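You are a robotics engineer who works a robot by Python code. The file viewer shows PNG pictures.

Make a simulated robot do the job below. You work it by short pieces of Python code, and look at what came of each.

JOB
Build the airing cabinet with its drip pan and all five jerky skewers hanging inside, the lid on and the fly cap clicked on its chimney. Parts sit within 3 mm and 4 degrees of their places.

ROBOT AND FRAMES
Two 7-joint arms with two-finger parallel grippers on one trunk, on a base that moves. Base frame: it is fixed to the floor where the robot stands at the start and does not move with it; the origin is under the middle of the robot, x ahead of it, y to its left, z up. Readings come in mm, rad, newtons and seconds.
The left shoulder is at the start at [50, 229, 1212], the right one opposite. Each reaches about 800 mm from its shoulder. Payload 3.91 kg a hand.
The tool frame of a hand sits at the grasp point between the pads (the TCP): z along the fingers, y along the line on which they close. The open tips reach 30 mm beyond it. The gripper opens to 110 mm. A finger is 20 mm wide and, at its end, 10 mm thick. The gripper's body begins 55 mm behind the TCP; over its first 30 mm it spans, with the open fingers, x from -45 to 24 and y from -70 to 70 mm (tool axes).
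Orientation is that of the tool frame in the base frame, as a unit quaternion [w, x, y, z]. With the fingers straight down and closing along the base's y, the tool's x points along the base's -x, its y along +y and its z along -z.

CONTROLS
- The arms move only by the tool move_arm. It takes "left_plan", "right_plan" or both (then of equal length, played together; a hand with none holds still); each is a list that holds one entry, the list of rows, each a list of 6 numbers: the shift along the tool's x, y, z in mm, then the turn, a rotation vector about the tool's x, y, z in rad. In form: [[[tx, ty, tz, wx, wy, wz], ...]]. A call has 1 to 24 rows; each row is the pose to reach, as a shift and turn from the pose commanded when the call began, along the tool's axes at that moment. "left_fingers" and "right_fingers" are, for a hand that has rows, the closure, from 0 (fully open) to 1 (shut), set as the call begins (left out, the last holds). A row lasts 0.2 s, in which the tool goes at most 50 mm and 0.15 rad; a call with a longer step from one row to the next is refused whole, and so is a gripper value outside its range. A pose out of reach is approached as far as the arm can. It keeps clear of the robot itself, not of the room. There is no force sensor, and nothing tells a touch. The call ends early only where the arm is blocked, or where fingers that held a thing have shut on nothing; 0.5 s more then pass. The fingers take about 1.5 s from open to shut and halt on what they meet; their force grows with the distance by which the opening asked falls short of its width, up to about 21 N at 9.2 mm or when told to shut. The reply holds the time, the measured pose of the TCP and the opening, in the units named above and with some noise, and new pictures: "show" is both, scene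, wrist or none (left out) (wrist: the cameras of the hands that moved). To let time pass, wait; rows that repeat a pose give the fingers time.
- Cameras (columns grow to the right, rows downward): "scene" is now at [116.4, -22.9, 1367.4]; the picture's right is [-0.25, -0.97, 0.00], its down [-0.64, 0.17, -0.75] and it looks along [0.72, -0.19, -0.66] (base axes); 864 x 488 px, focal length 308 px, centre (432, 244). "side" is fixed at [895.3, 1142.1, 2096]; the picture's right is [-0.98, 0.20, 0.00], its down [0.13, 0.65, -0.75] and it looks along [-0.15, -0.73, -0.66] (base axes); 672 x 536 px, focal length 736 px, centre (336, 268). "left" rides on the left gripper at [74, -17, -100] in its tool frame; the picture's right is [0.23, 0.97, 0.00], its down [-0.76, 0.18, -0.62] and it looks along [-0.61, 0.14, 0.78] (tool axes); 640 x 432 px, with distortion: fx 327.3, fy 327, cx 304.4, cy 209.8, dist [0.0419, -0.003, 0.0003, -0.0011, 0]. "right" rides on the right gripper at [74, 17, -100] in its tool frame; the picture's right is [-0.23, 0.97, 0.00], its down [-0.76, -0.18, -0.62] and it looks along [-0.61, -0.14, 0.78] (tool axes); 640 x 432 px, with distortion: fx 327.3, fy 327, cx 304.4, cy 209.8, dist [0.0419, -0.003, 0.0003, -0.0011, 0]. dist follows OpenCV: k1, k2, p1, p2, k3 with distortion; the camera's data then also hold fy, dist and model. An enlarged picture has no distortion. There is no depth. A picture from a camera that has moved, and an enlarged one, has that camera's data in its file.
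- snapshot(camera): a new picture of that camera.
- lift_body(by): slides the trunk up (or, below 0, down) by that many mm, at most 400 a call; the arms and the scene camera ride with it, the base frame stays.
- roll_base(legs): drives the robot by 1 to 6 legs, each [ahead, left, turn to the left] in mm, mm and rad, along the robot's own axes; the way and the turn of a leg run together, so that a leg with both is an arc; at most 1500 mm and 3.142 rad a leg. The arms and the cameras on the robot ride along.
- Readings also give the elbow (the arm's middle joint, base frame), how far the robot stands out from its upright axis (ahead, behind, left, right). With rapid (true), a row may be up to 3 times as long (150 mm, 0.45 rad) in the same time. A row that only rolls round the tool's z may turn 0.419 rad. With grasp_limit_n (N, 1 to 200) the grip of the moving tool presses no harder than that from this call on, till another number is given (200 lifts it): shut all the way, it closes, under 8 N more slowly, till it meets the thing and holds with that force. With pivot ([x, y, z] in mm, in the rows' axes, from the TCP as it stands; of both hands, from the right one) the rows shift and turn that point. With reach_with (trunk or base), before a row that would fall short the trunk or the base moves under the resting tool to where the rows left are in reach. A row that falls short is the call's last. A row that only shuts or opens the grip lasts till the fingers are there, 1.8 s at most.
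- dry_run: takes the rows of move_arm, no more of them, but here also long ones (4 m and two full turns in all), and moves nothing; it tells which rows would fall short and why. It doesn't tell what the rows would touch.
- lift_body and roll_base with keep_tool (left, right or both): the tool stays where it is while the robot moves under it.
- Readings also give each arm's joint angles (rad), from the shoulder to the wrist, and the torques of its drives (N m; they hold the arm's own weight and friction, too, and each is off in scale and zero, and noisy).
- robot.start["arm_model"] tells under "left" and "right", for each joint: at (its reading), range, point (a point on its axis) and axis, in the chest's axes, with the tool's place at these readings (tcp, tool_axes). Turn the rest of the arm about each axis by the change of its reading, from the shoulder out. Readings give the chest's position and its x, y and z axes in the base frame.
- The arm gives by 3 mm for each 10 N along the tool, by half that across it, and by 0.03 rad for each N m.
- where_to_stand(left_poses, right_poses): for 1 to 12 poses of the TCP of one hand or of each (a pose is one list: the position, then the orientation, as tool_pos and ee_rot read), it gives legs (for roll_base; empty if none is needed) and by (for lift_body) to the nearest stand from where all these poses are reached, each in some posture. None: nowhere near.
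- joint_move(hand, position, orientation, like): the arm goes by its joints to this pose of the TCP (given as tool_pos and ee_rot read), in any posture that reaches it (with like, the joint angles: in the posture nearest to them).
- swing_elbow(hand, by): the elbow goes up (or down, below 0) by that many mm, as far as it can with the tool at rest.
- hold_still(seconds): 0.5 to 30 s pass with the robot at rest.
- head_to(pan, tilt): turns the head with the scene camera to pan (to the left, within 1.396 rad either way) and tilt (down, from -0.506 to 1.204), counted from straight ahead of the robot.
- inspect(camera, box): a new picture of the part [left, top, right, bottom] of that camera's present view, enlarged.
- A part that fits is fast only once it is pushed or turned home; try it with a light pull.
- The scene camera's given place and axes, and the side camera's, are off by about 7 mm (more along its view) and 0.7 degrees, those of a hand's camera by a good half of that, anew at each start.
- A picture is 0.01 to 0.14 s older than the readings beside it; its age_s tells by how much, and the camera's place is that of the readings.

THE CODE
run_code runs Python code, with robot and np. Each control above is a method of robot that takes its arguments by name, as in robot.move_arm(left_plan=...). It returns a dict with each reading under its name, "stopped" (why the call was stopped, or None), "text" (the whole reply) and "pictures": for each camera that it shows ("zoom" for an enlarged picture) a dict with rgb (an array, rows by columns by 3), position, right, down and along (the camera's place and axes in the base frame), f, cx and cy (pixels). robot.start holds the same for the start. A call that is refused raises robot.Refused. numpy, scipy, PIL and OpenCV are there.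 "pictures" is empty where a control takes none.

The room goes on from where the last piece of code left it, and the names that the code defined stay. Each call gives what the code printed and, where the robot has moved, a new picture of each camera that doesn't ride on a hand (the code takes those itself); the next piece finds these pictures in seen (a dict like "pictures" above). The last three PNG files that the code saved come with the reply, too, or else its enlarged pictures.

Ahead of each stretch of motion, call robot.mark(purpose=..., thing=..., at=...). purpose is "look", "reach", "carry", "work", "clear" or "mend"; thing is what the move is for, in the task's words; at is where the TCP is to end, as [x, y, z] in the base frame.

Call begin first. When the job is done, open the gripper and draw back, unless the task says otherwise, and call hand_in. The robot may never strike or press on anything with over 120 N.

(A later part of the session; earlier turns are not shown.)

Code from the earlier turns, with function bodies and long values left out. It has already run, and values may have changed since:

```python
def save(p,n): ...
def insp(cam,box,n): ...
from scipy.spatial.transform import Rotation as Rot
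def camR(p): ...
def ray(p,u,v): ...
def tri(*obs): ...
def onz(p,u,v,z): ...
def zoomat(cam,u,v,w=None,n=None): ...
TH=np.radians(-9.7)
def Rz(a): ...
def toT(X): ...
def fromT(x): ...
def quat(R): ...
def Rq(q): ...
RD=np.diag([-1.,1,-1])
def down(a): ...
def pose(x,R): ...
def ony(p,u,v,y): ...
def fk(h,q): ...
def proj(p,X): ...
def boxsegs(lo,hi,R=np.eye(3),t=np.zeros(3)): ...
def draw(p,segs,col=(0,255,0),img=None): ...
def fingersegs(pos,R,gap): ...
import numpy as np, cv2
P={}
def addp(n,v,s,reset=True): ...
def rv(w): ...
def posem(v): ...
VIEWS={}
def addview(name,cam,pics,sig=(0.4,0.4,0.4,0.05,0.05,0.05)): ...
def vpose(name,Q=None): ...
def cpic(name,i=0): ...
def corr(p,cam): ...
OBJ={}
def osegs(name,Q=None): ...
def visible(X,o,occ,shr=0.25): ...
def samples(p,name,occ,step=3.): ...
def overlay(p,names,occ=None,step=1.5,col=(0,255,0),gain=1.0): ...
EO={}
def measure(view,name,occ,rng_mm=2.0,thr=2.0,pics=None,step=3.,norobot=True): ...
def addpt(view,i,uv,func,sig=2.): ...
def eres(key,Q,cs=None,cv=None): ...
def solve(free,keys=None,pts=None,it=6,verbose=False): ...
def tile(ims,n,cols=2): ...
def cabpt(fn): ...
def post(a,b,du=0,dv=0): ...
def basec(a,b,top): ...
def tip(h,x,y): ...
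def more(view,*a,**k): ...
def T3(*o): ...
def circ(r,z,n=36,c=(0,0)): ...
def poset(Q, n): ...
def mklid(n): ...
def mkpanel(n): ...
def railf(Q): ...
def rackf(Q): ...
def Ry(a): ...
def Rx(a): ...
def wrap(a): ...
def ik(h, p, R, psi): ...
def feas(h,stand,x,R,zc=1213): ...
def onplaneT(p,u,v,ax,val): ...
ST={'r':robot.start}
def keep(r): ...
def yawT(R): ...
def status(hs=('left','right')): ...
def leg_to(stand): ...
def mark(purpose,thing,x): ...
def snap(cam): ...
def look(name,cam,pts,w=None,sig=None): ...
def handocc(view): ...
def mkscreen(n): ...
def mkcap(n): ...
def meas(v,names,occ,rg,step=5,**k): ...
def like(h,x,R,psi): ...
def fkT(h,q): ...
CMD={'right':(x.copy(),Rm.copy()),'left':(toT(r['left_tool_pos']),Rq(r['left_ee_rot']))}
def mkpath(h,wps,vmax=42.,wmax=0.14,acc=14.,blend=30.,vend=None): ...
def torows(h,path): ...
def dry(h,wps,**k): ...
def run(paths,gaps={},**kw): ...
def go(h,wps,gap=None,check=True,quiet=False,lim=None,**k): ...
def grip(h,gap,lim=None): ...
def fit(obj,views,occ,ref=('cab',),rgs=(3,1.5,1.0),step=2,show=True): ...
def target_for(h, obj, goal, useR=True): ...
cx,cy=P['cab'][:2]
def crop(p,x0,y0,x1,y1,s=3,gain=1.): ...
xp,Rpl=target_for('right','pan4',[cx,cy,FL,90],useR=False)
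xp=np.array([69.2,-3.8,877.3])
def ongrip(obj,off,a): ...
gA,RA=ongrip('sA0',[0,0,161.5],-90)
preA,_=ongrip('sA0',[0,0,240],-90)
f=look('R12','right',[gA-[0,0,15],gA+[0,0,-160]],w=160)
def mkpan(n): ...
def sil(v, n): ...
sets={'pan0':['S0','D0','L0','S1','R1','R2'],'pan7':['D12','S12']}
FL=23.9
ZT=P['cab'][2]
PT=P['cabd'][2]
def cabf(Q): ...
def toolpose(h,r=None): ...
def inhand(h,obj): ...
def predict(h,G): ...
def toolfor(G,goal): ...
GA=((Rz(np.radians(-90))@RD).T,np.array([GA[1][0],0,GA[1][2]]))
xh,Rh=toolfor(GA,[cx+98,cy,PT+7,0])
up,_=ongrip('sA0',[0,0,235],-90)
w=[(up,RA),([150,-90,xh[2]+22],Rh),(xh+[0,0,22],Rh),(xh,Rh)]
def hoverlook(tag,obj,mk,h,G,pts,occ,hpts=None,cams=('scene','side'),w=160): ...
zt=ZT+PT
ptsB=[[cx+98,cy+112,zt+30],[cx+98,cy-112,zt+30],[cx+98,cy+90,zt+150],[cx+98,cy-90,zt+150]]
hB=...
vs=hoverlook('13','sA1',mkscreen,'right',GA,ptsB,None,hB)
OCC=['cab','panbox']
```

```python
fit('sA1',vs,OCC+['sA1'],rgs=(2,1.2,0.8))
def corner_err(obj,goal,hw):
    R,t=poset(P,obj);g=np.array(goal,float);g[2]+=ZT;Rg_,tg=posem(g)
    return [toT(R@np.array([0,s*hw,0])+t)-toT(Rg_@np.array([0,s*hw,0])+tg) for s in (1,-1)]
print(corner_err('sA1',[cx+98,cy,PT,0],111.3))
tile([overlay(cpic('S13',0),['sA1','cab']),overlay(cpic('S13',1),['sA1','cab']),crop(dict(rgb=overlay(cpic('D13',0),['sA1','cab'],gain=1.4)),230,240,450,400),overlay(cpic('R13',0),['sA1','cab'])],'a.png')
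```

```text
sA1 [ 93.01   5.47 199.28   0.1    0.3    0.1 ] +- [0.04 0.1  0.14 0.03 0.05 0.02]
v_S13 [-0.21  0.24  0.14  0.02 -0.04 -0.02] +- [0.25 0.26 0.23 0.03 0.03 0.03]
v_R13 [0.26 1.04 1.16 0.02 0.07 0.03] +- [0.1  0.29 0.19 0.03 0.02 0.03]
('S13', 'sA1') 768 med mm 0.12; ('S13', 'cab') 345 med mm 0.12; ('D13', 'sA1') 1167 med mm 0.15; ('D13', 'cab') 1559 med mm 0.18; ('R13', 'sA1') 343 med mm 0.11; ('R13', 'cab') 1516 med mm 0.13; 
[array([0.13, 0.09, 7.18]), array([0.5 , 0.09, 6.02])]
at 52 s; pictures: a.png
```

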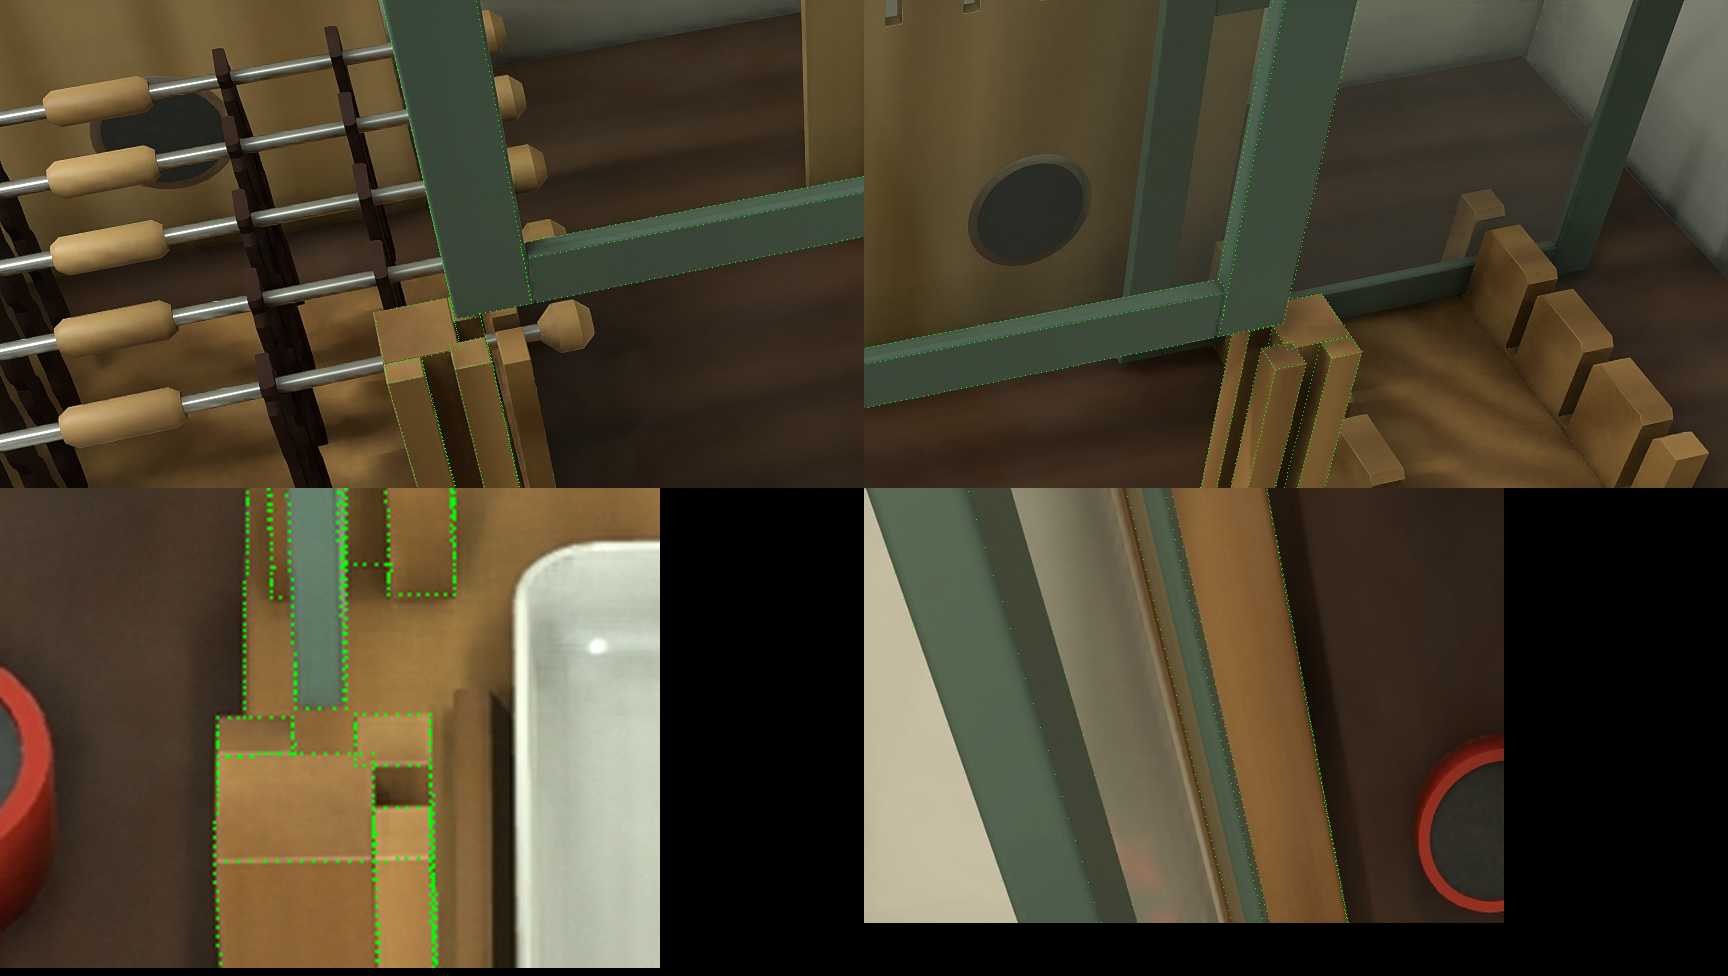

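```python
x1=CMD['right'][0]+[-0.2,0,-15]
go('right',[(x1,Rh)],vmax=5,acc=3)
vs=hoverlook('14','sA2',mkscreen,'right',GA,ptsB,None,hB)
fit('sA2',vs,OCC+['sA2'],rgs=(2,1.2,0.8))
print(corner_err('sA2',[cx+98,cy,PT,0],111.3))
tile([overlay(cpic('S14',0),['sA2','cab']),overlay(cpic('S14',1),['sA2','cab'])],'a.png')
```

```text
rows 5 cmd [  92.49    5.9  1165.57] [-90.  -0.   0.]
t 53.2 stopped None stand [-355.03  123.75] 22.31 chest z 1213.1
  right [  93.95    5.91 1165.1 ] [-89.96   0.07   0.09] gap 5.7 elbow [  -4.14 -274.93 1298.7 ] 
   q [ 2.2   1.12 -1.81  2.02 -1.19  1.74 -0.27] tau [ 6.25 -2.39  4.63 -2.   -0.16 -0.11 -0.03]
pred [ 93.7    5.6  184.22   0.04   0.07   0.09]
sA2 [ 92.96   5.82 184.24  -0.02   0.18   0.09] +- [0.04 0.1  0.14 0.03 0.05 0.02]
v_S14 [ 0.4  -0.13  0.13  0.01  0.02  0.02] +- [0.24 0.27 0.23 0.03 0.03 0.03]
v_R14 [ 0.53  0.3   0.81 -0.05  0.09  0.05] +- [0.1  0.29 0.18 0.03 0.02 0.03]
('S14', 'sA2') 653 med mm 0.09; ('S14', 'cab') 316 med mm 0.10; ('D14', 'sA2') 1104 med mm 0.18; ('D14', 'cab') 1560 med mm 0.18; ('R14', 'sA2') 322 med mm 0.10; ('R14', 'cab') 1378 med mm 0.13; 
[array([ 0.3 ,  0.44, -8.09]), array([ 0.23,  0.44, -8.8 ])]
at 53 s; pictures: scene, side, a.png
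```

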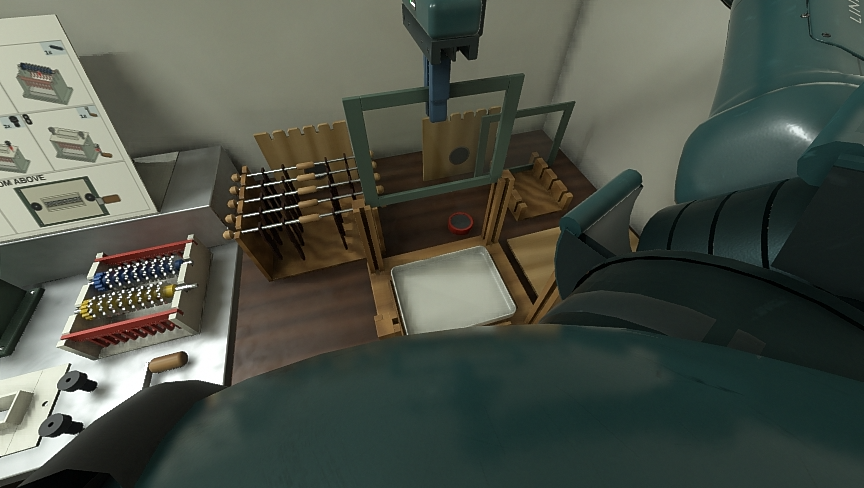

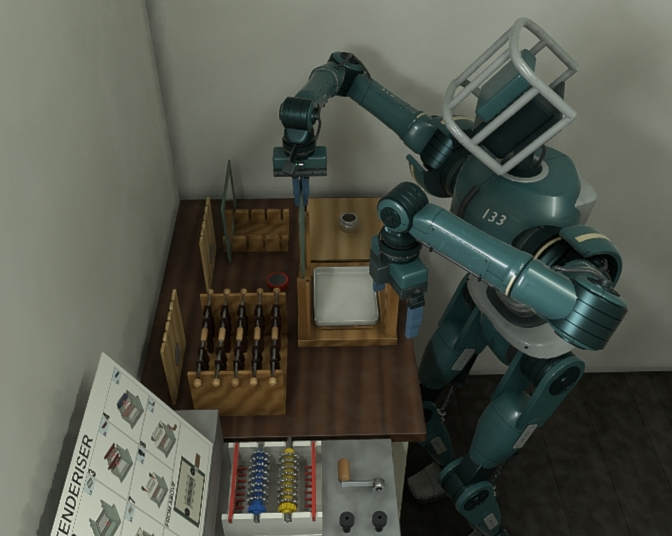

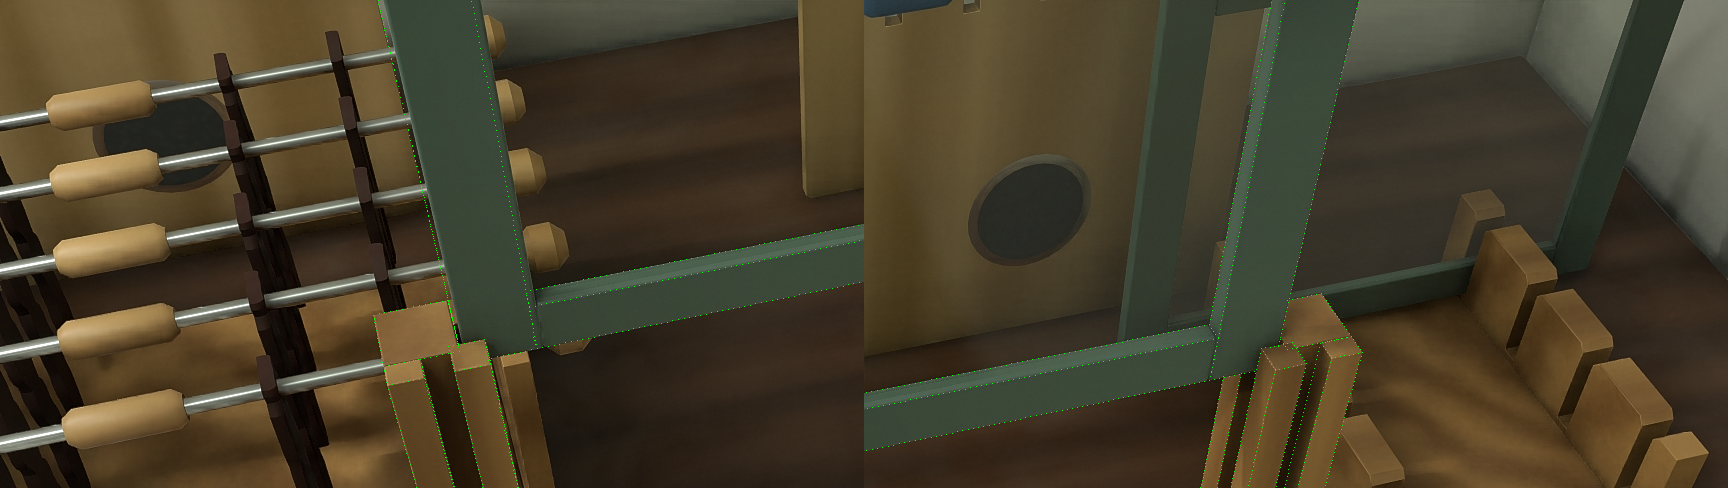

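```python
x2=CMD['right'][0]+[-0.3,0,-160.5]
go('right',[(x2,Rh)],vmax=20,acc=(5,3))
vs=hoverlook('15','sA3',mkscreen,'right',GA,[[cx+98,cy+100,zt-40],[cx+98,cy-100,zt-40],[cx+98,cy,ZT+50]],None,[[cx+98,cy+20,zt],[cx+98,cy-50,ZT+30],[cx-98,cy-112,zt-140],[cx+110,cy+30,ZT+20]])
fit('sA3',vs,OCC+['sA3'],rgs=(2,1.2,0.8))
print(corner_err('sA3',[cx+98,cy,FL,0],111.3))
tile([overlay(cpic('S15',0),['sA3','cab']),overlay(cpic('S15',1),['sA3','cab'])],'a.png')
```

```text
rows 14 cmd [  92.19    5.9  1005.07] [-90.  -0.   0.]
t 56.3 stopped None stand [-355.03  123.75] 22.31 chest z 1213.9
  right [  92.45    5.76 1006.2 ] [-89.96  -0.01   0.16] gap 5.7 elbow [   9.88 -276.79 1248.2 ] 
   q [ 1.89  1.16 -2.    2.15 -1.54  1.39 -0.23] tau [ 6.35 -1.47  4.55 -0.41 -0.1   0.13 -0.01]
pred [92.    5.2  25.32  0.04 -0.01  0.16]
sA3 [92.05  5.78 24.62  0.17  0.3   0.06] +- [0.07 0.11 0.12 0.04 0.06 0.03]
v_S15 [0.11 0.22 0.39 0.01 0.01 0.01] +- [0.23 0.23 0.19 0.02 0.02 0.03]
v_R15 [ 0.16  0.14  0.81  0.02  0.02 -0.01] +- [0.24 0.33 0.36 0.06 0.05 0.05]
('S15', 'sA3') 771 med mm 0.08; ('S15', 'cab') 1340 med mm 0.10; ('D15', 'sA3') 522 med mm 0.20; ('D15', 'cab') 1360 med mm 0.18; ('R15', 'sA3') 144 med mm 0.60; ('R15', 'cab') 413 med mm 0.14; 
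[array([-0.97,  0.4 ,  1.3 ]), array([-0.32,  0.4 ,  0.15])]
at 56 s; pictures: scene, side, a.png
```

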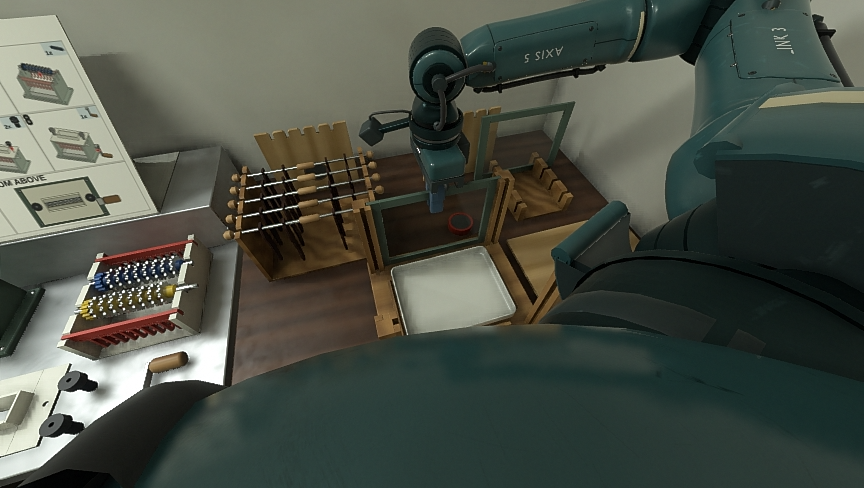

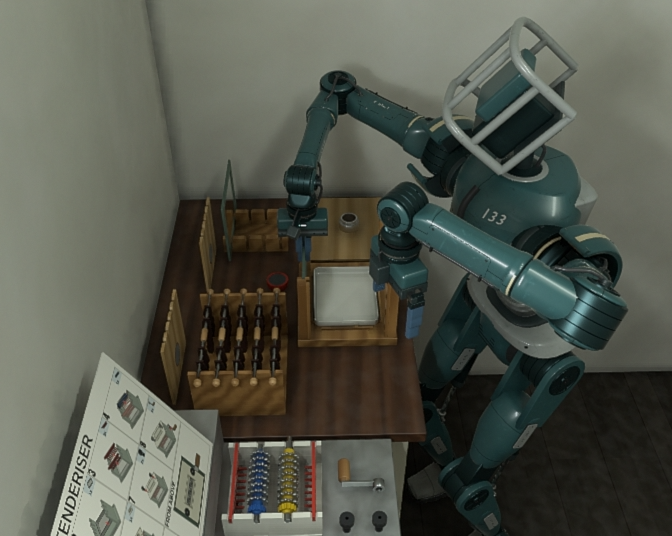

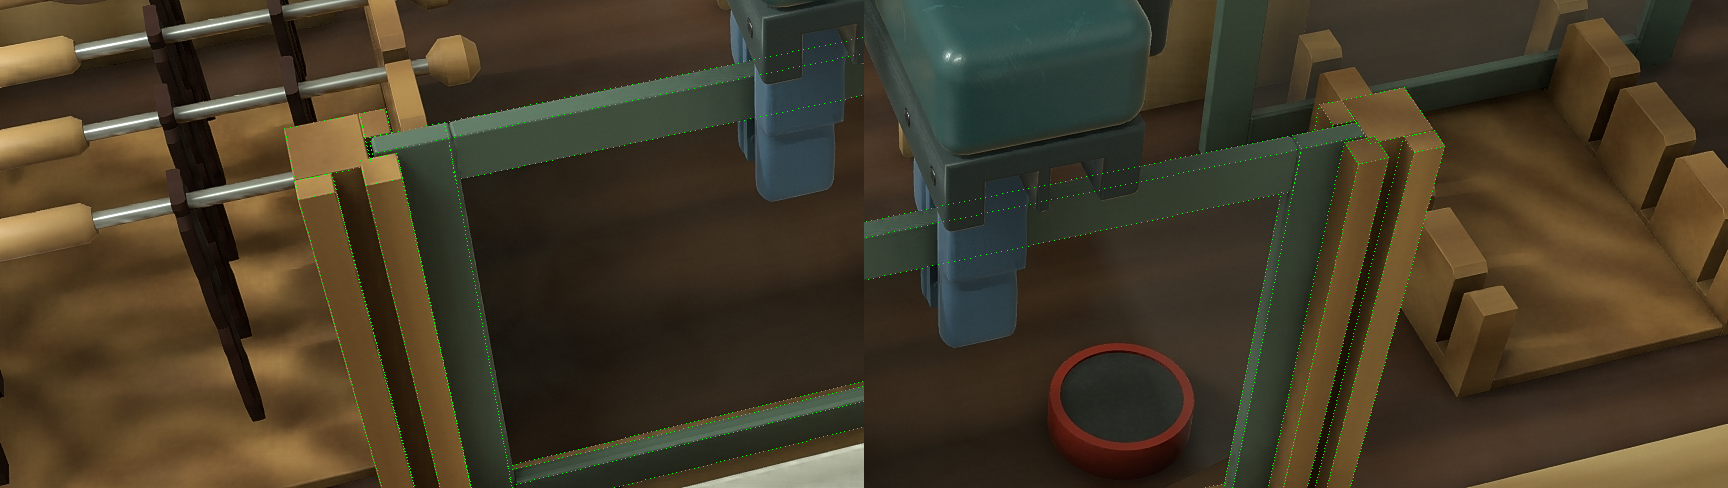

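```python
mark('clear','mesh screen',[92,6,1070])
grip('right',28)
gP,RP=ongrip('pR0',[0,0,154],-90);print(gP)
mark('reach','notched side panel',gP)
w=[(np.r_[x2[:2],1075],Rh),(gP+[0,0,85],RP),(gP,RP)]
go('right',w,blend=[28,28],vmax=45,acc=(16,6))
f=look('R16','right',[gP+[0,20,10],gP+[0,20,-95],gP+[0,20,-150]],w=160,sig=(.8,.8,.8,.07,.07,.07))
look('D16','side',[gP+[0,0,-20],gP+[0,40,-120]]);look('S16','scene',[gP+[0,0,-70],[cx+98,cy+100,zt-40],[cx+98,cy-100,zt-40]])
addp('pR1',np.r_[P['pR0'],0,0],[1,1,.3,1,.1,.3]);mkpanel('pR1')
fit('pR1',['R16','D16','S16'],OCC+['pR1','sB0','sA3'],rgs=(1.5,1))
tile([overlay(cpic('R16',0),['pR1']),overlay(cpic('R16',1),['pR1'],gain=1.6),overlay(cpic('D16',0),['pR1']),f['rgb']],'a.png')
```

```text
t 56.8 stopped None stand [-355.03  123.75] 22.31 chest z 1213.9
  right [  92.45    5.76 1006.2 ] [-89.96  -0.09   0.07] gap 27.6 elbow [   9.88 -276.79 1248.2 ] 
   q [ 1.89  1.16 -2.    2.15 -1.54  1.4  -0.23] tau [ 6.19 -1.09  4.43 -0.05 -0.06 -0.01 -0.04]
[ 335.3  -130.12  974.2 ]
rows 15 cmd [ 335.3  -130.12  974.2 ] [-89.82  -0.     0.  ]
t 60.1 stopped None stand [-355.03  123.75] 22.31 chest z 1211.4
  right [ 336.3 -130.5  975.5] [-89.96  -0.09   0.07] gap 27.6 elbow [  54.21 -212.1  1220.5 ] 
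   q [ 1.66  0.92 -1.96  0.91 -1.33  1.36 -1.23] tau [ 9.75 -1.03  4.04 -1.68 -0.07 -0.03 -0.03]
pR1 [ 335.38 -130.05   -0.09    0.17    0.03    0.  ] +- [0.08 0.17 0.17 0.05 0.05 0.04]
v_R16 [ 0.05 -0.06 -0.32  0.01  0.05  0.  ] +- [0.28 0.78 0.67 0.07 0.05 0.06]
v_S16 [ 0.    0.1   0.08  0.01 -0.02  0.02] +- [0.22 0.24 0.2  0.03 0.02 0.03]
('R16', 'pR1') 114 med mm 0.04; ('D16', 'pR1') 419 med mm 0.08; ('S16', 'pR1') 418 med mm 0.08; ('S16', 'cab') 796 med mm 0.11;
at 60 s; pictures: scene, side, a.png
```

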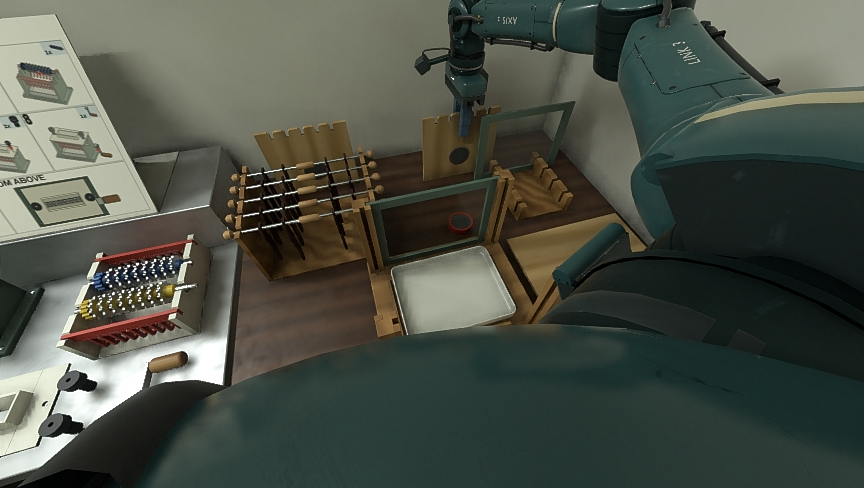

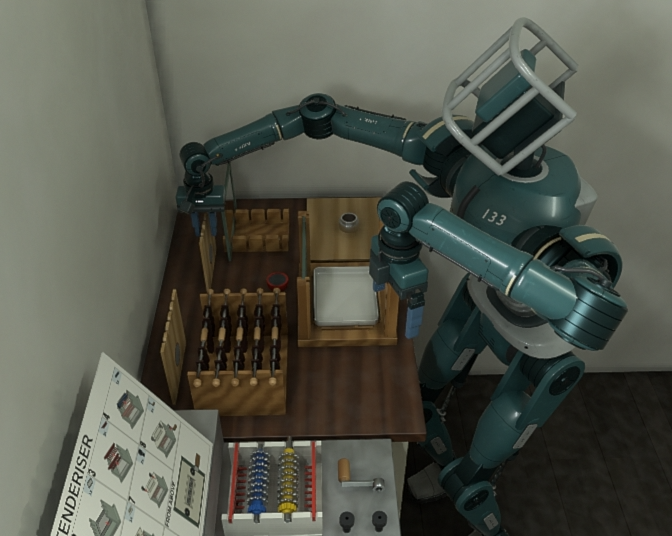

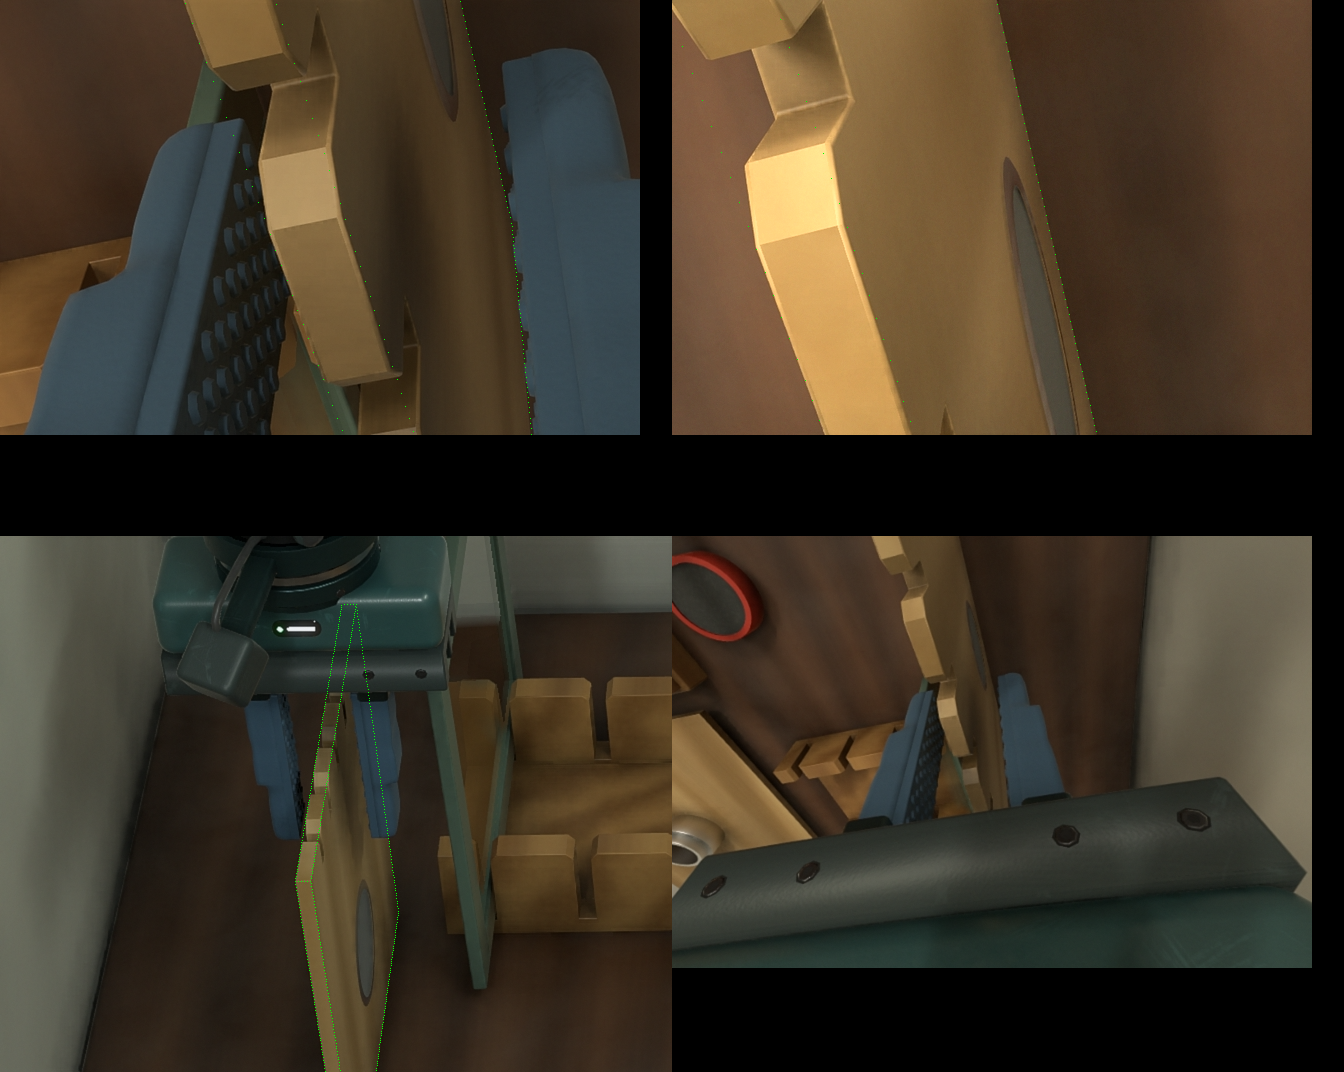

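```python
grip('right',0)
GP=inhand('right','pR1');print(GP)
GP=((Rz(np.radians(-90))@RD).T,np.array([GP[1][0],0,GP[1][2]]))
goalL=[cx,cy+118,FL,-90]
xh,Rh=toolfor(GP,[cx,cy+118,PT+7,-90]);print(xh,yawT(Rh))
mark('carry','notched side panel',toolfor(GP,goalL)[0])
w=[(gP+[0,0,110],RP),([325,-120,xh[2]+22],RP),(xh+[0,0,22],Rh),(xh,Rh)]
go('right',w,blend=[20,30,12],vmax=36,acc=(6,5))
ptsL=[[cx+92,cy+118,zt+20],[cx-92,cy+118,zt+20],[cx,cy+118,zt+90],[cx-92,cy+118,zt+140]]
hL=[[cx+20,cy+118,zt+7],[cx+25,cy+118,zt+176],[cx-98,cy+112,zt-100],[cx-98,cy-112,zt-20],[cx-98,cy-112,zt-140],[cx,cy+135,ZT+20],[cx-115,cy,ZT+20]]
vs=hoverlook('17','pR2',mkpanel,'right',GP,ptsL,None,hL)
OCC=['cab','panbox','sA3']
fit('pR2',vs,OCC+['pR2'],rgs=(2,1.2,0.8))
print(corner_err('pR2',[cx,cy+118,PT,-90],91.2))
tile([overlay(cpic('S17',0),['pR2','cab']),overlay(cpic('S17',1),['pR2','cab']),overlay(cpic('D17',0),['pR2','cab'],gain=1.4),overlay(corr(VIEWS['R17']['full'],'right'),['pR2','cab'])],'a.png')
```

```text
t 60.9 stopped None stand [-355.03  123.75] 22.31 chest z 1211.4
  right [ 336.36 -130.29  975.6 ] [-89.96  -0.09   0.07] gap 5.8 elbow [  54.21 -212.1  1220.5 ] 
   q [ 1.66  0.92 -1.96  0.91 -1.33  1.36 -1.23] tau [ 9.68 -0.76  3.88 -1.39 -0.1  -0.01 -0.03]
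(array([[ 0.,  1., -0.],
       [ 1., -0., -0.],
       [-0., -0., -1.]]), array([  0.48,  -0.78, 155.49]))
[  -5.79  123.38 1175.37] [-180.   -0.    0.]
rows 25 cmd [  -5.79  123.38 1175.37] [-180.   -0.    0.]
t 66.6 stopped None stand [-355.03  123.75] 22.31 chest z 1213.8
  right [  -4.78  124.68 1175.3 ] [179.94   0.13  -0.22] gap 5.8 elbow [  10.79 -175.9  1388.1 ] 
   q [ 2.38  0.7  -1.91  2.13 -0.95  1.45  1.68] tau [ 6.59 -0.79  4.22 -3.54 -0.15  0.    0.03]
pred [ -3.7  125.04 199.61 -90.06   0.22   0.13]
pR2 [ -4.65 124.6  199.99 -89.83   0.26   0.08] +- [0.12 0.06 0.12 0.04 0.1  0.03]
v_S17 [ 0.37 -0.09 -0.11  0.03 -0.01  0.01] +- [0.24 0.18 0.31 0.03 0.03 0.02]
v_R17 [-0.89 -0.96 -1.73  0.04 -0.06 -0.03] +- [0.32 0.19 0.3  0.03 0.04 0.03]
('S17', 'pR2') 398 med mm 0.06; ('S17', 'cab') 652 med mm 0.17; ('D17', 'pR2') 307 med mm 0.08; ('D17', 'cab') 1117 med mm 0.16; ('R17', 'pR2') 115 med mm 0.05; ('R17', 'cab') 943 med mm 0.16; 
[array([0.65, 1.49, 7.72]), array([0.66, 0.96, 6.9 ])]
at 67 s; pictures: scene, side, a.png
```

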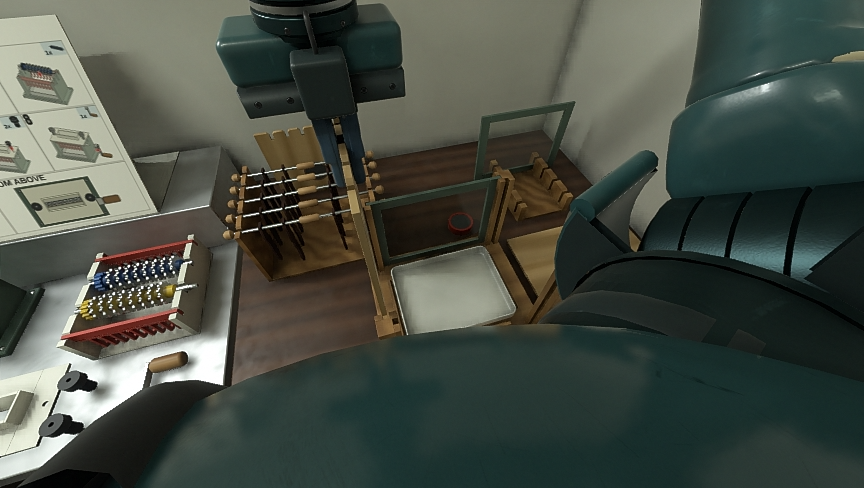

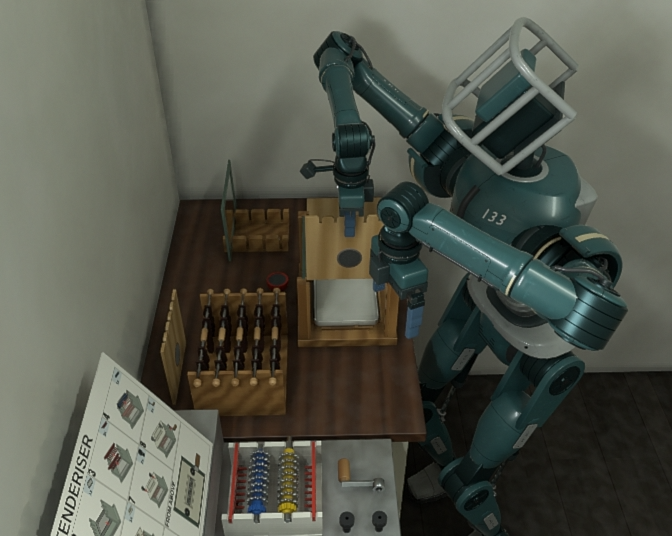

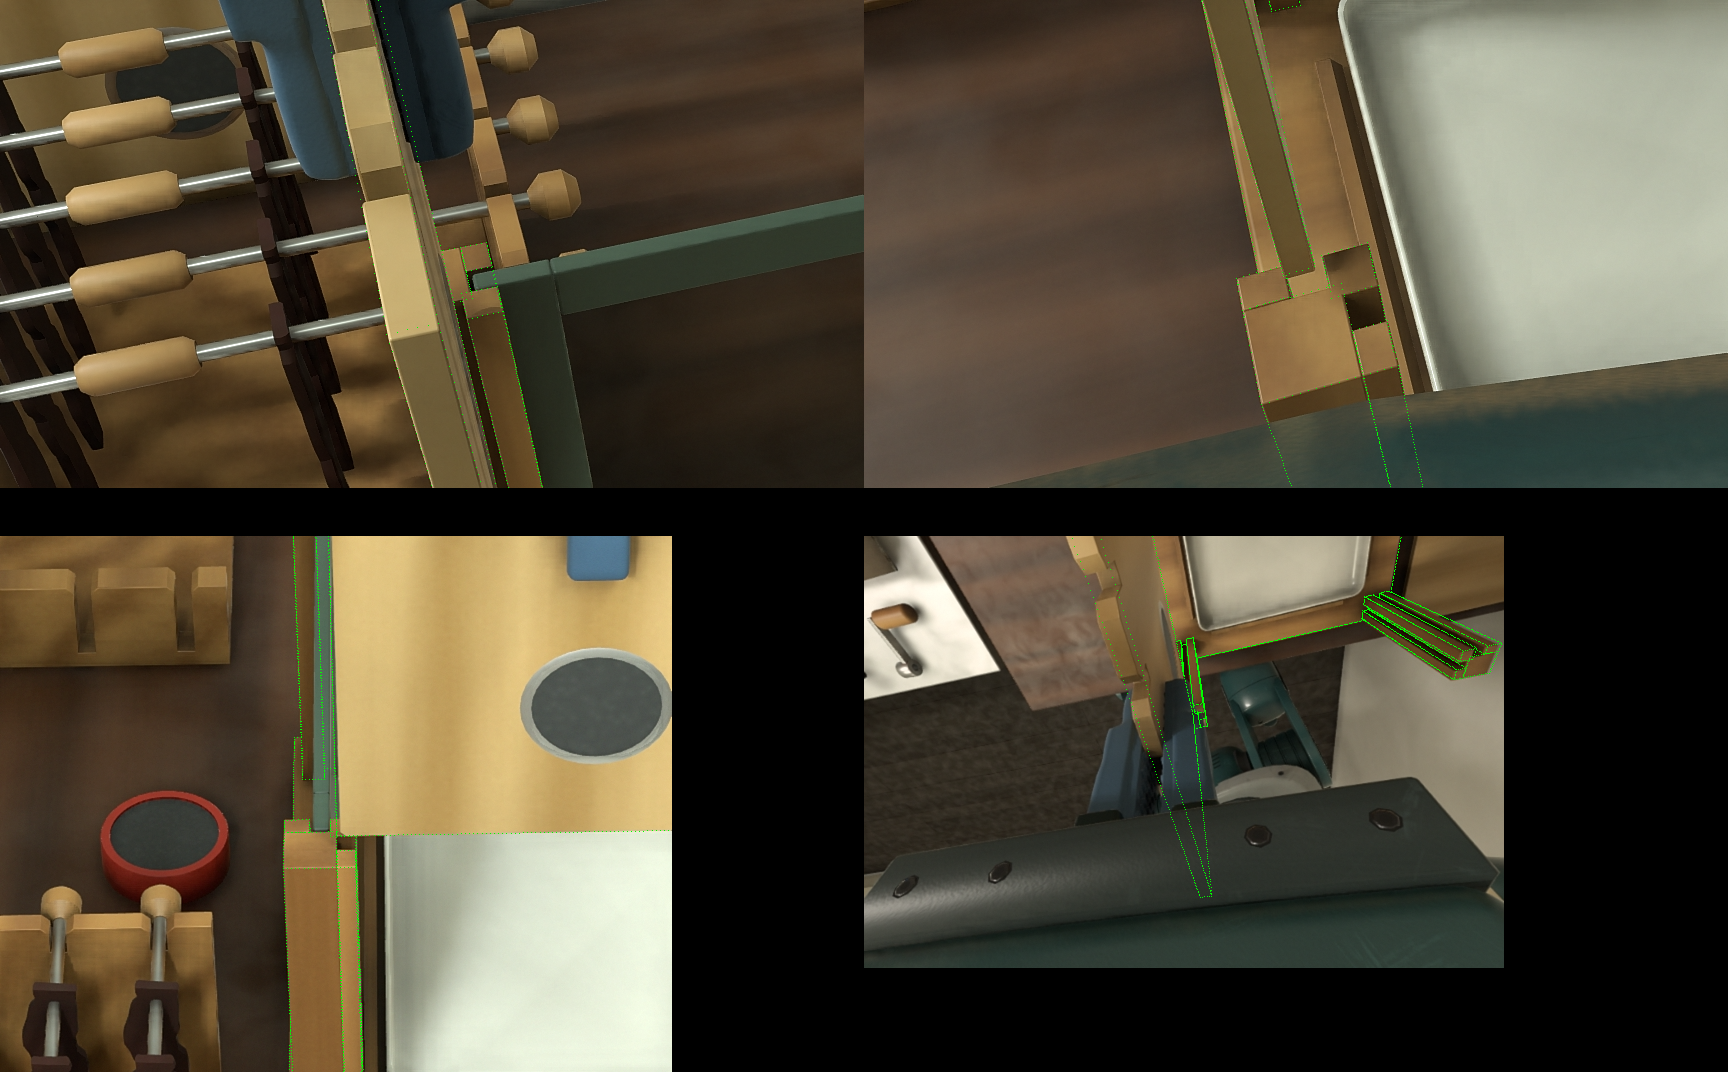

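```python
x1=CMD['right'][0]+[-0.4,-0.9,-4.8];Rh=Rz(np.radians(-0.15))@Rh
go('right',[(x1,Rh)],vmax=3,acc=2)
vs=hoverlook('18','pR3',mkpanel,'right',GP,ptsL,None,hL)
fit('pR3',vs,OCC+['pR3'],rgs=(2,1.2,0.8))
print(corner_err('pR3',[cx,cy+118,PT,-90],91.2))
tile([crop(cpic('S18',1),330,170,570,370),crop(cpic('D18',0),230,200,470,400,gain=1.3)],'a.png')
```

```text
rows 4 cmd [  -6.19  122.48 1170.57] [179.85  -0.     0.  ]
t 67.6 stopped None stand [-355.03  123.75] 22.31 chest z 1213.7
  right [  -5.5   121.81 1169.4 ] [179.94   0.13  -0.22] gap 5.8 elbow [  13.48 -177.37 1389.4 ] 
   q [ 2.37  0.7  -1.91  2.15 -0.96  1.45  1.68] tau [ 6.5  -1.33  3.83 -3.31 -0.19 -0.01  0.03]
pred [ -4.43 122.18 193.71 -90.06   0.22   0.13]
pR3 [ -6.39 122.95 195.55 -90.17   0.15   0.19] +- [0.1  0.08 0.12 0.05 0.06 0.04]
v_S18 [ 0.37 -0.05 -0.19  0.01 -0.01  0.01] +- [0.24 0.18 0.29 0.03 0.03 0.02]
v_R18 [0.14 0.17 0.56 0.09 0.12 0.04] +- [0.27 0.22 0.2  0.03 0.04 0.03]
('S18', 'pR3') 379 med mm 0.19; ('S18', 'cab') 792 med mm 0.16; ('D18', 'pR3') 380 med mm 0.09; ('D18', 'cab') 1128 med mm 0.16; ('R18', 'pR3') 34 med mm 0.55; ('R18', 'cab') 1477 med mm 0.11; 
[array([-1.08, -0.7 ,  3.11]), array([-1.08, -0.16,  2.62])]
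at 68 s; pictures: scene, side, a.png
```

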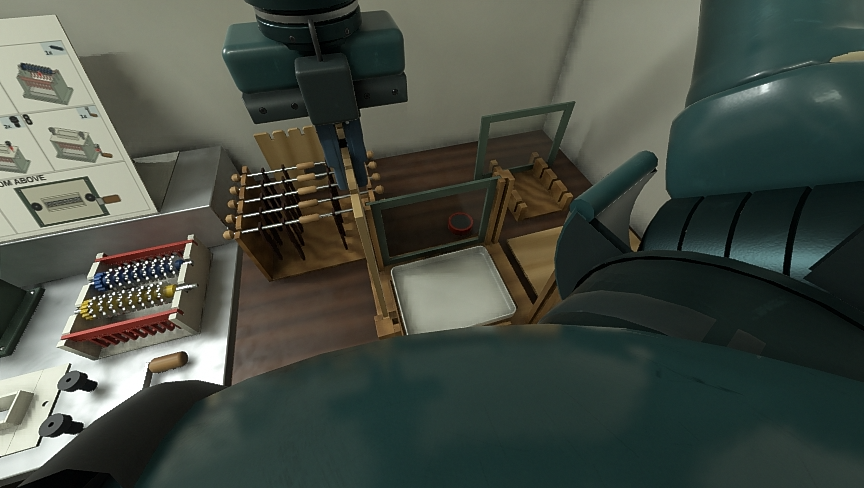

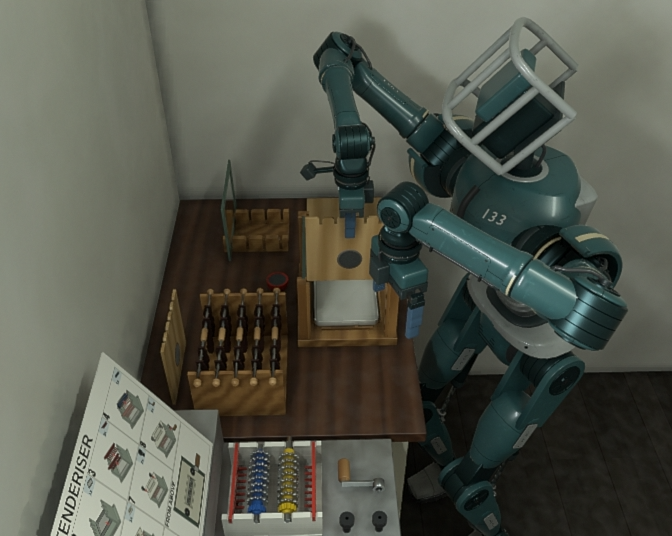

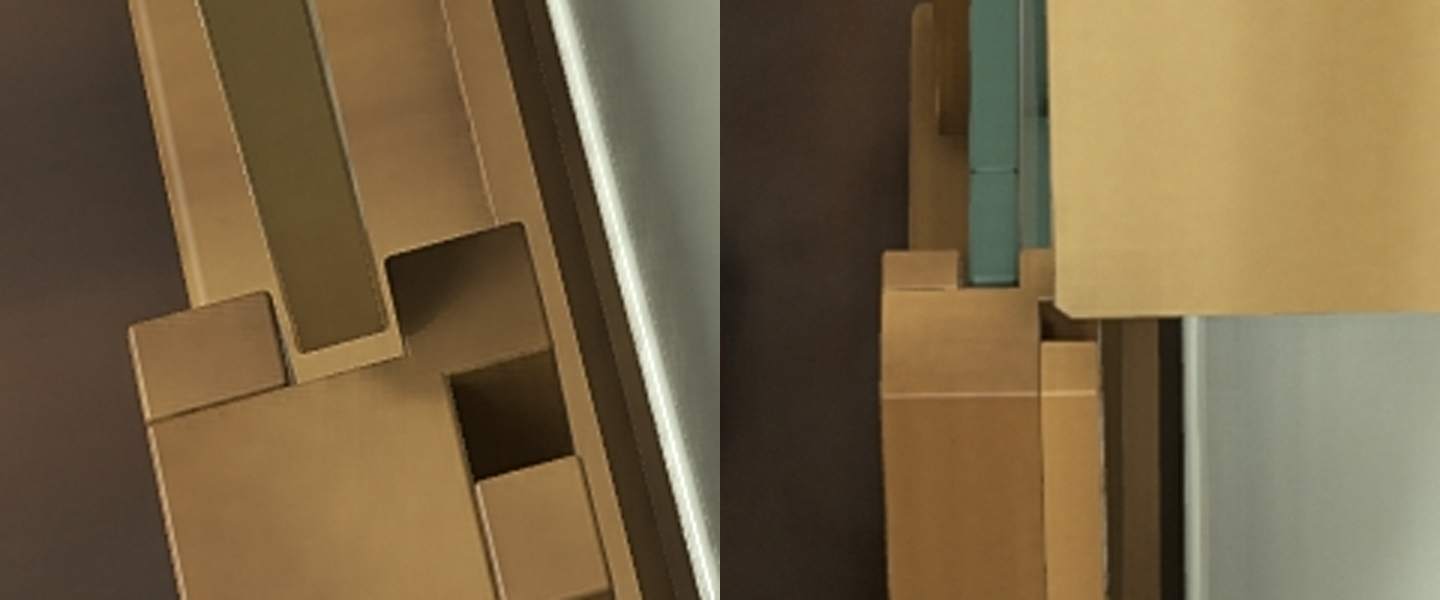

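```python
x1=CMD['right'][0]+[0.5,0.25,-11];Rh=Rz(np.radians(0.07))@Rh
go('right',[(CMD['right'][0]+[0.5,0.25,-1.5],Rh),(x1,Rh)],vmax=4,acc=2,blend=0)
vs=hoverlook('19','pR4',mkpanel,'right',GP,ptsL,None,hL)
fit('pR4',vs,OCC+['pR4'],rgs=(3,2,1.2,0.8))
print(corner_err('pR4',[cx,cy+118,PT,-90],91.2))
tile([crop(cpic('S19',1),330,170,570,370),crop(cpic('D19',0),230,200,470,400,gain=1.3)],'a.png')
```

```text
rows 5 cmd [  -5.69  122.73 1159.57] [179.92  -0.     0.  ]
t 68.8 stopped None stand [-355.03  123.75] 22.31 chest z 1213.7
  right [  -5.31  123.06 1158.4 ] [179.94   0.13  -0.22] gap 5.8 elbow [  15.02 -176.29 1382.6 ] 
   q [ 2.36  0.71 -1.93  2.16 -0.99  1.42  1.69] tau [ 6.42 -0.49  3.81 -3.4  -0.09  0.03  0.01]
pred [ -4.24 123.43 182.71 -90.06   0.22   0.13]
pR4 [ -5.96 123.35 184.63 -89.8    0.27   0.03] +- [0.1  0.06 0.11 0.04 0.05 0.03]
v_S19 [ 0.38  0.03 -0.15  0.   -0.    0.01] +- [0.24 0.18 0.29 0.02 0.03 0.02]
v_R19 [-0.6   1.21 -0.24  0.13  0.06  0.04] +- [0.27 0.18 0.21 0.03 0.04 0.03]
('S19', 'pR4') 391 med mm 0.10; ('S19', 'cab') 723 med mm 0.16; ('D19', 'pR4') 373 med mm 0.05; ('D19', 'cab') 1129 med mm 0.16; ('R19', 'pR4') 109 med mm 0.03; ('R19', 'cab') 1275 med mm 0.10; 
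[array([-0.65,  0.29, -7.63]), array([-0.65, -0.34, -8.47])]
at 69 s; pictures: scene, side, a.png
```

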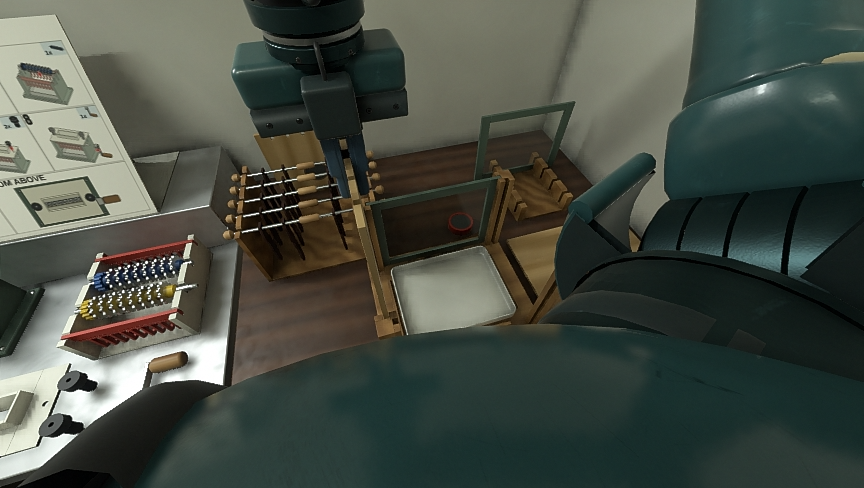

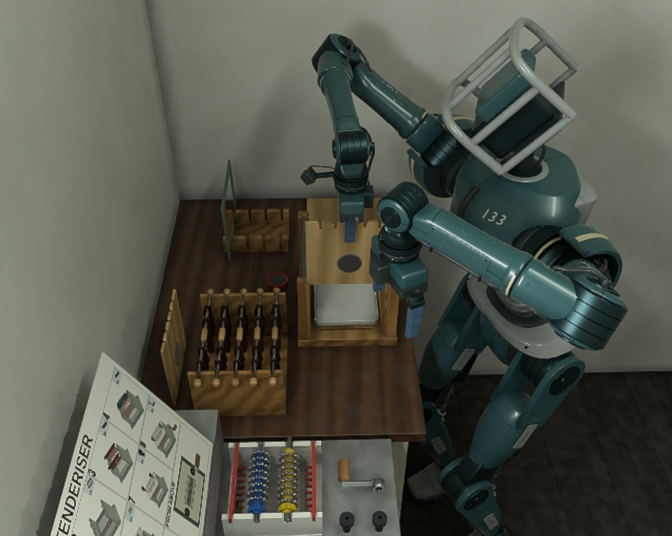

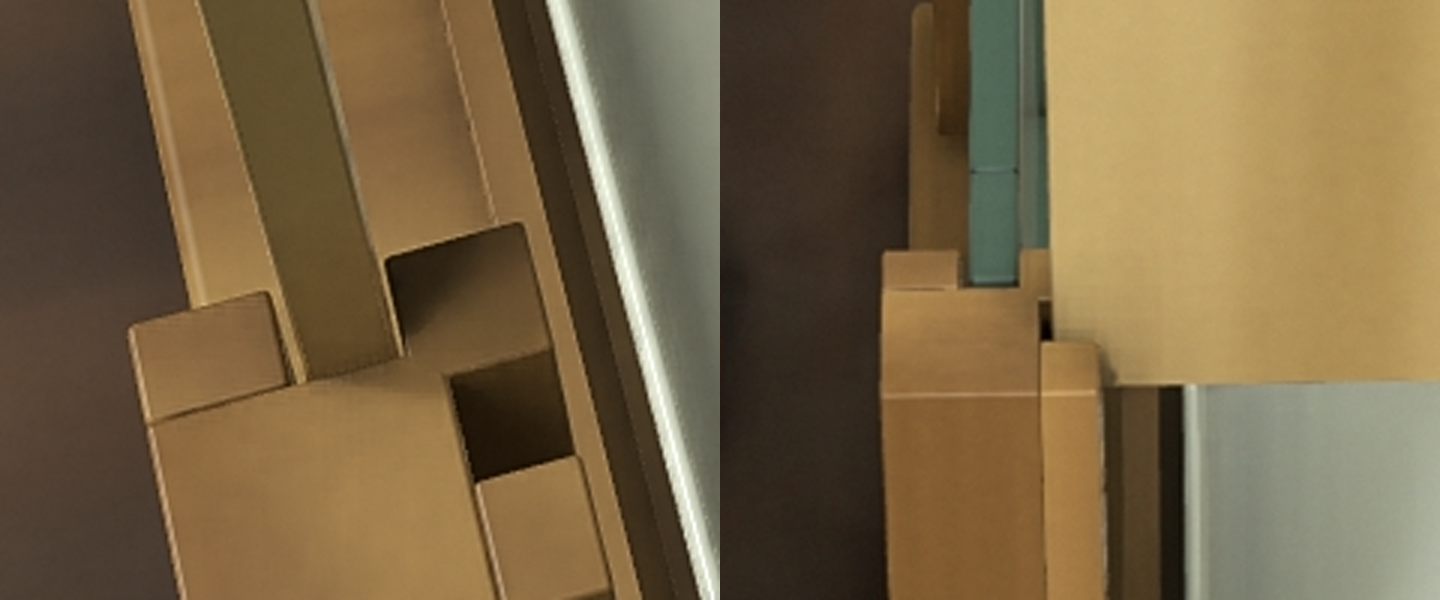

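```python
x2,R2=target_for('right','pR4',goalL);print(x2,yawT(R2))
x2=x2+[-0.3,0,-0.5]
go('right',[(x2+[0,0,120],R2),(x2,R2)],vmax=20,acc=(5,3))
addp('pR5',goalL+[0,0],[2,2,3,1,1,1]);mkpanel('pR5')
look('D20','side',[[cx+40,cy+118,zt-80]]);look('S20','scene',[[cx-92,cy+118,zt],[cx+92,cy+60,zt]])
fit('pR5',['D20','S20'],OCC+['pR5'],rgs=(3,1.5,0.8))
tile([overlay(cpic('D20',0),['pR5','cab']),overlay(cpic('S20',0),['pR5','cab'])],'a.png')
assert abs(P['pR5'][2]-FL)<2 and abs(toT(ST['r']['right_tool_pos'])[2]-x2[2])<2.5
mark('clear','notched side panel',[x2[0],x2[1],1075])
grip('right',24)
gB,RB=ongrip('sB0',[0,0,161.5],-90);preB,_=ongrip('sB0',[0,0,240],-90);print(gB,yawT(RB))
mark('reach','mesh screen',gB)
go('right',[(np.r_[x2[:2],1078],R2),(preB,RB),(gB,RB)],blend=[26,30],vmax=46,acc=(16,7))
f=look('R21','right',[gB-[0,0,15],gB+[0,0,-160]],w=160)
tile([overlay(cpic('R21',0),['sB0']),overlay(corr(f,'right'),['sB0'])],'b.png')
```

```text
[ -4.32 122.85 998.84] [179.72  -0.03   0.27]
rows 14 cmd [ -4.62 122.85 998.34] [179.72  -0.03   0.27]
t 71.8 stopped None stand [-355.03  123.75] 22.31 chest z 1213.8
  right [ -4.48 124.12 999.1 ] [179.72  -0.27   0.44] gap 5.8 elbow [  58.58 -135.57 1327.2 ] 
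   q [ 2.07  0.62 -2.19  2.26 -1.43  1.09  1.87] tau [ 7.07 -0.69  3.62 -0.62 -0.23 -0.09  0.05]
pR5 [ -6.04 123.12  24.28 -90.33  -0.41  -0.18] +- [0.74 0.17 0.2  0.16 0.22 0.09]
v_S20 [ 0.28  0.04  0.07  0.   -0.02 -0.01] +- [0.28 0.22 0.38 0.04 0.04 0.04]
('D20', 'pR5') 103 med mm 0.08; ('D20', 'cab') 688 med mm 0.13; ('S20', 'pR5') 67 med mm 0.09; ('S20', 'cab') 133 med mm 0.08; 
t 72.6 stopped None stand [-355.03  123.75] 22.31 chest z 1213.7
  right [ -3.34 123.4  998.2 ] [179.6   -0.25   0.21] gap 23.6 elbow [  56.84 -135.46 1327.5 ] 
   q [ 2.07  0.62 -2.19  2.26 -1.44  1.08  1.88] tau [ 7.17 -0.34  3.53 -1.07 -0.02  0.05 -0.08]
[ 294.29 -268.86  989.7 ] [-89.98  -0.     1.26]
rows 20 cmd [ 294.29 -268.86  989.7 ] [-89.98  -0.     1.26]
t 77.1 stopped None stand [-355.03  123.75] 22.31 chest z 1212.0
  right [ 294.6 -268.2  989.4] [-89.87   0.04   1.47] gap 23.6 elbow [   3.  -279.9 1236.7] 
   q [ 1.83  1.18 -2.13  0.95 -1.3   1.39 -1.47] tau [ 7.09 -2.78  4.14 -1.66  0.04 -0.03 -0.02]
at 77 s; pictures: scene, side, a.png, b.png
```

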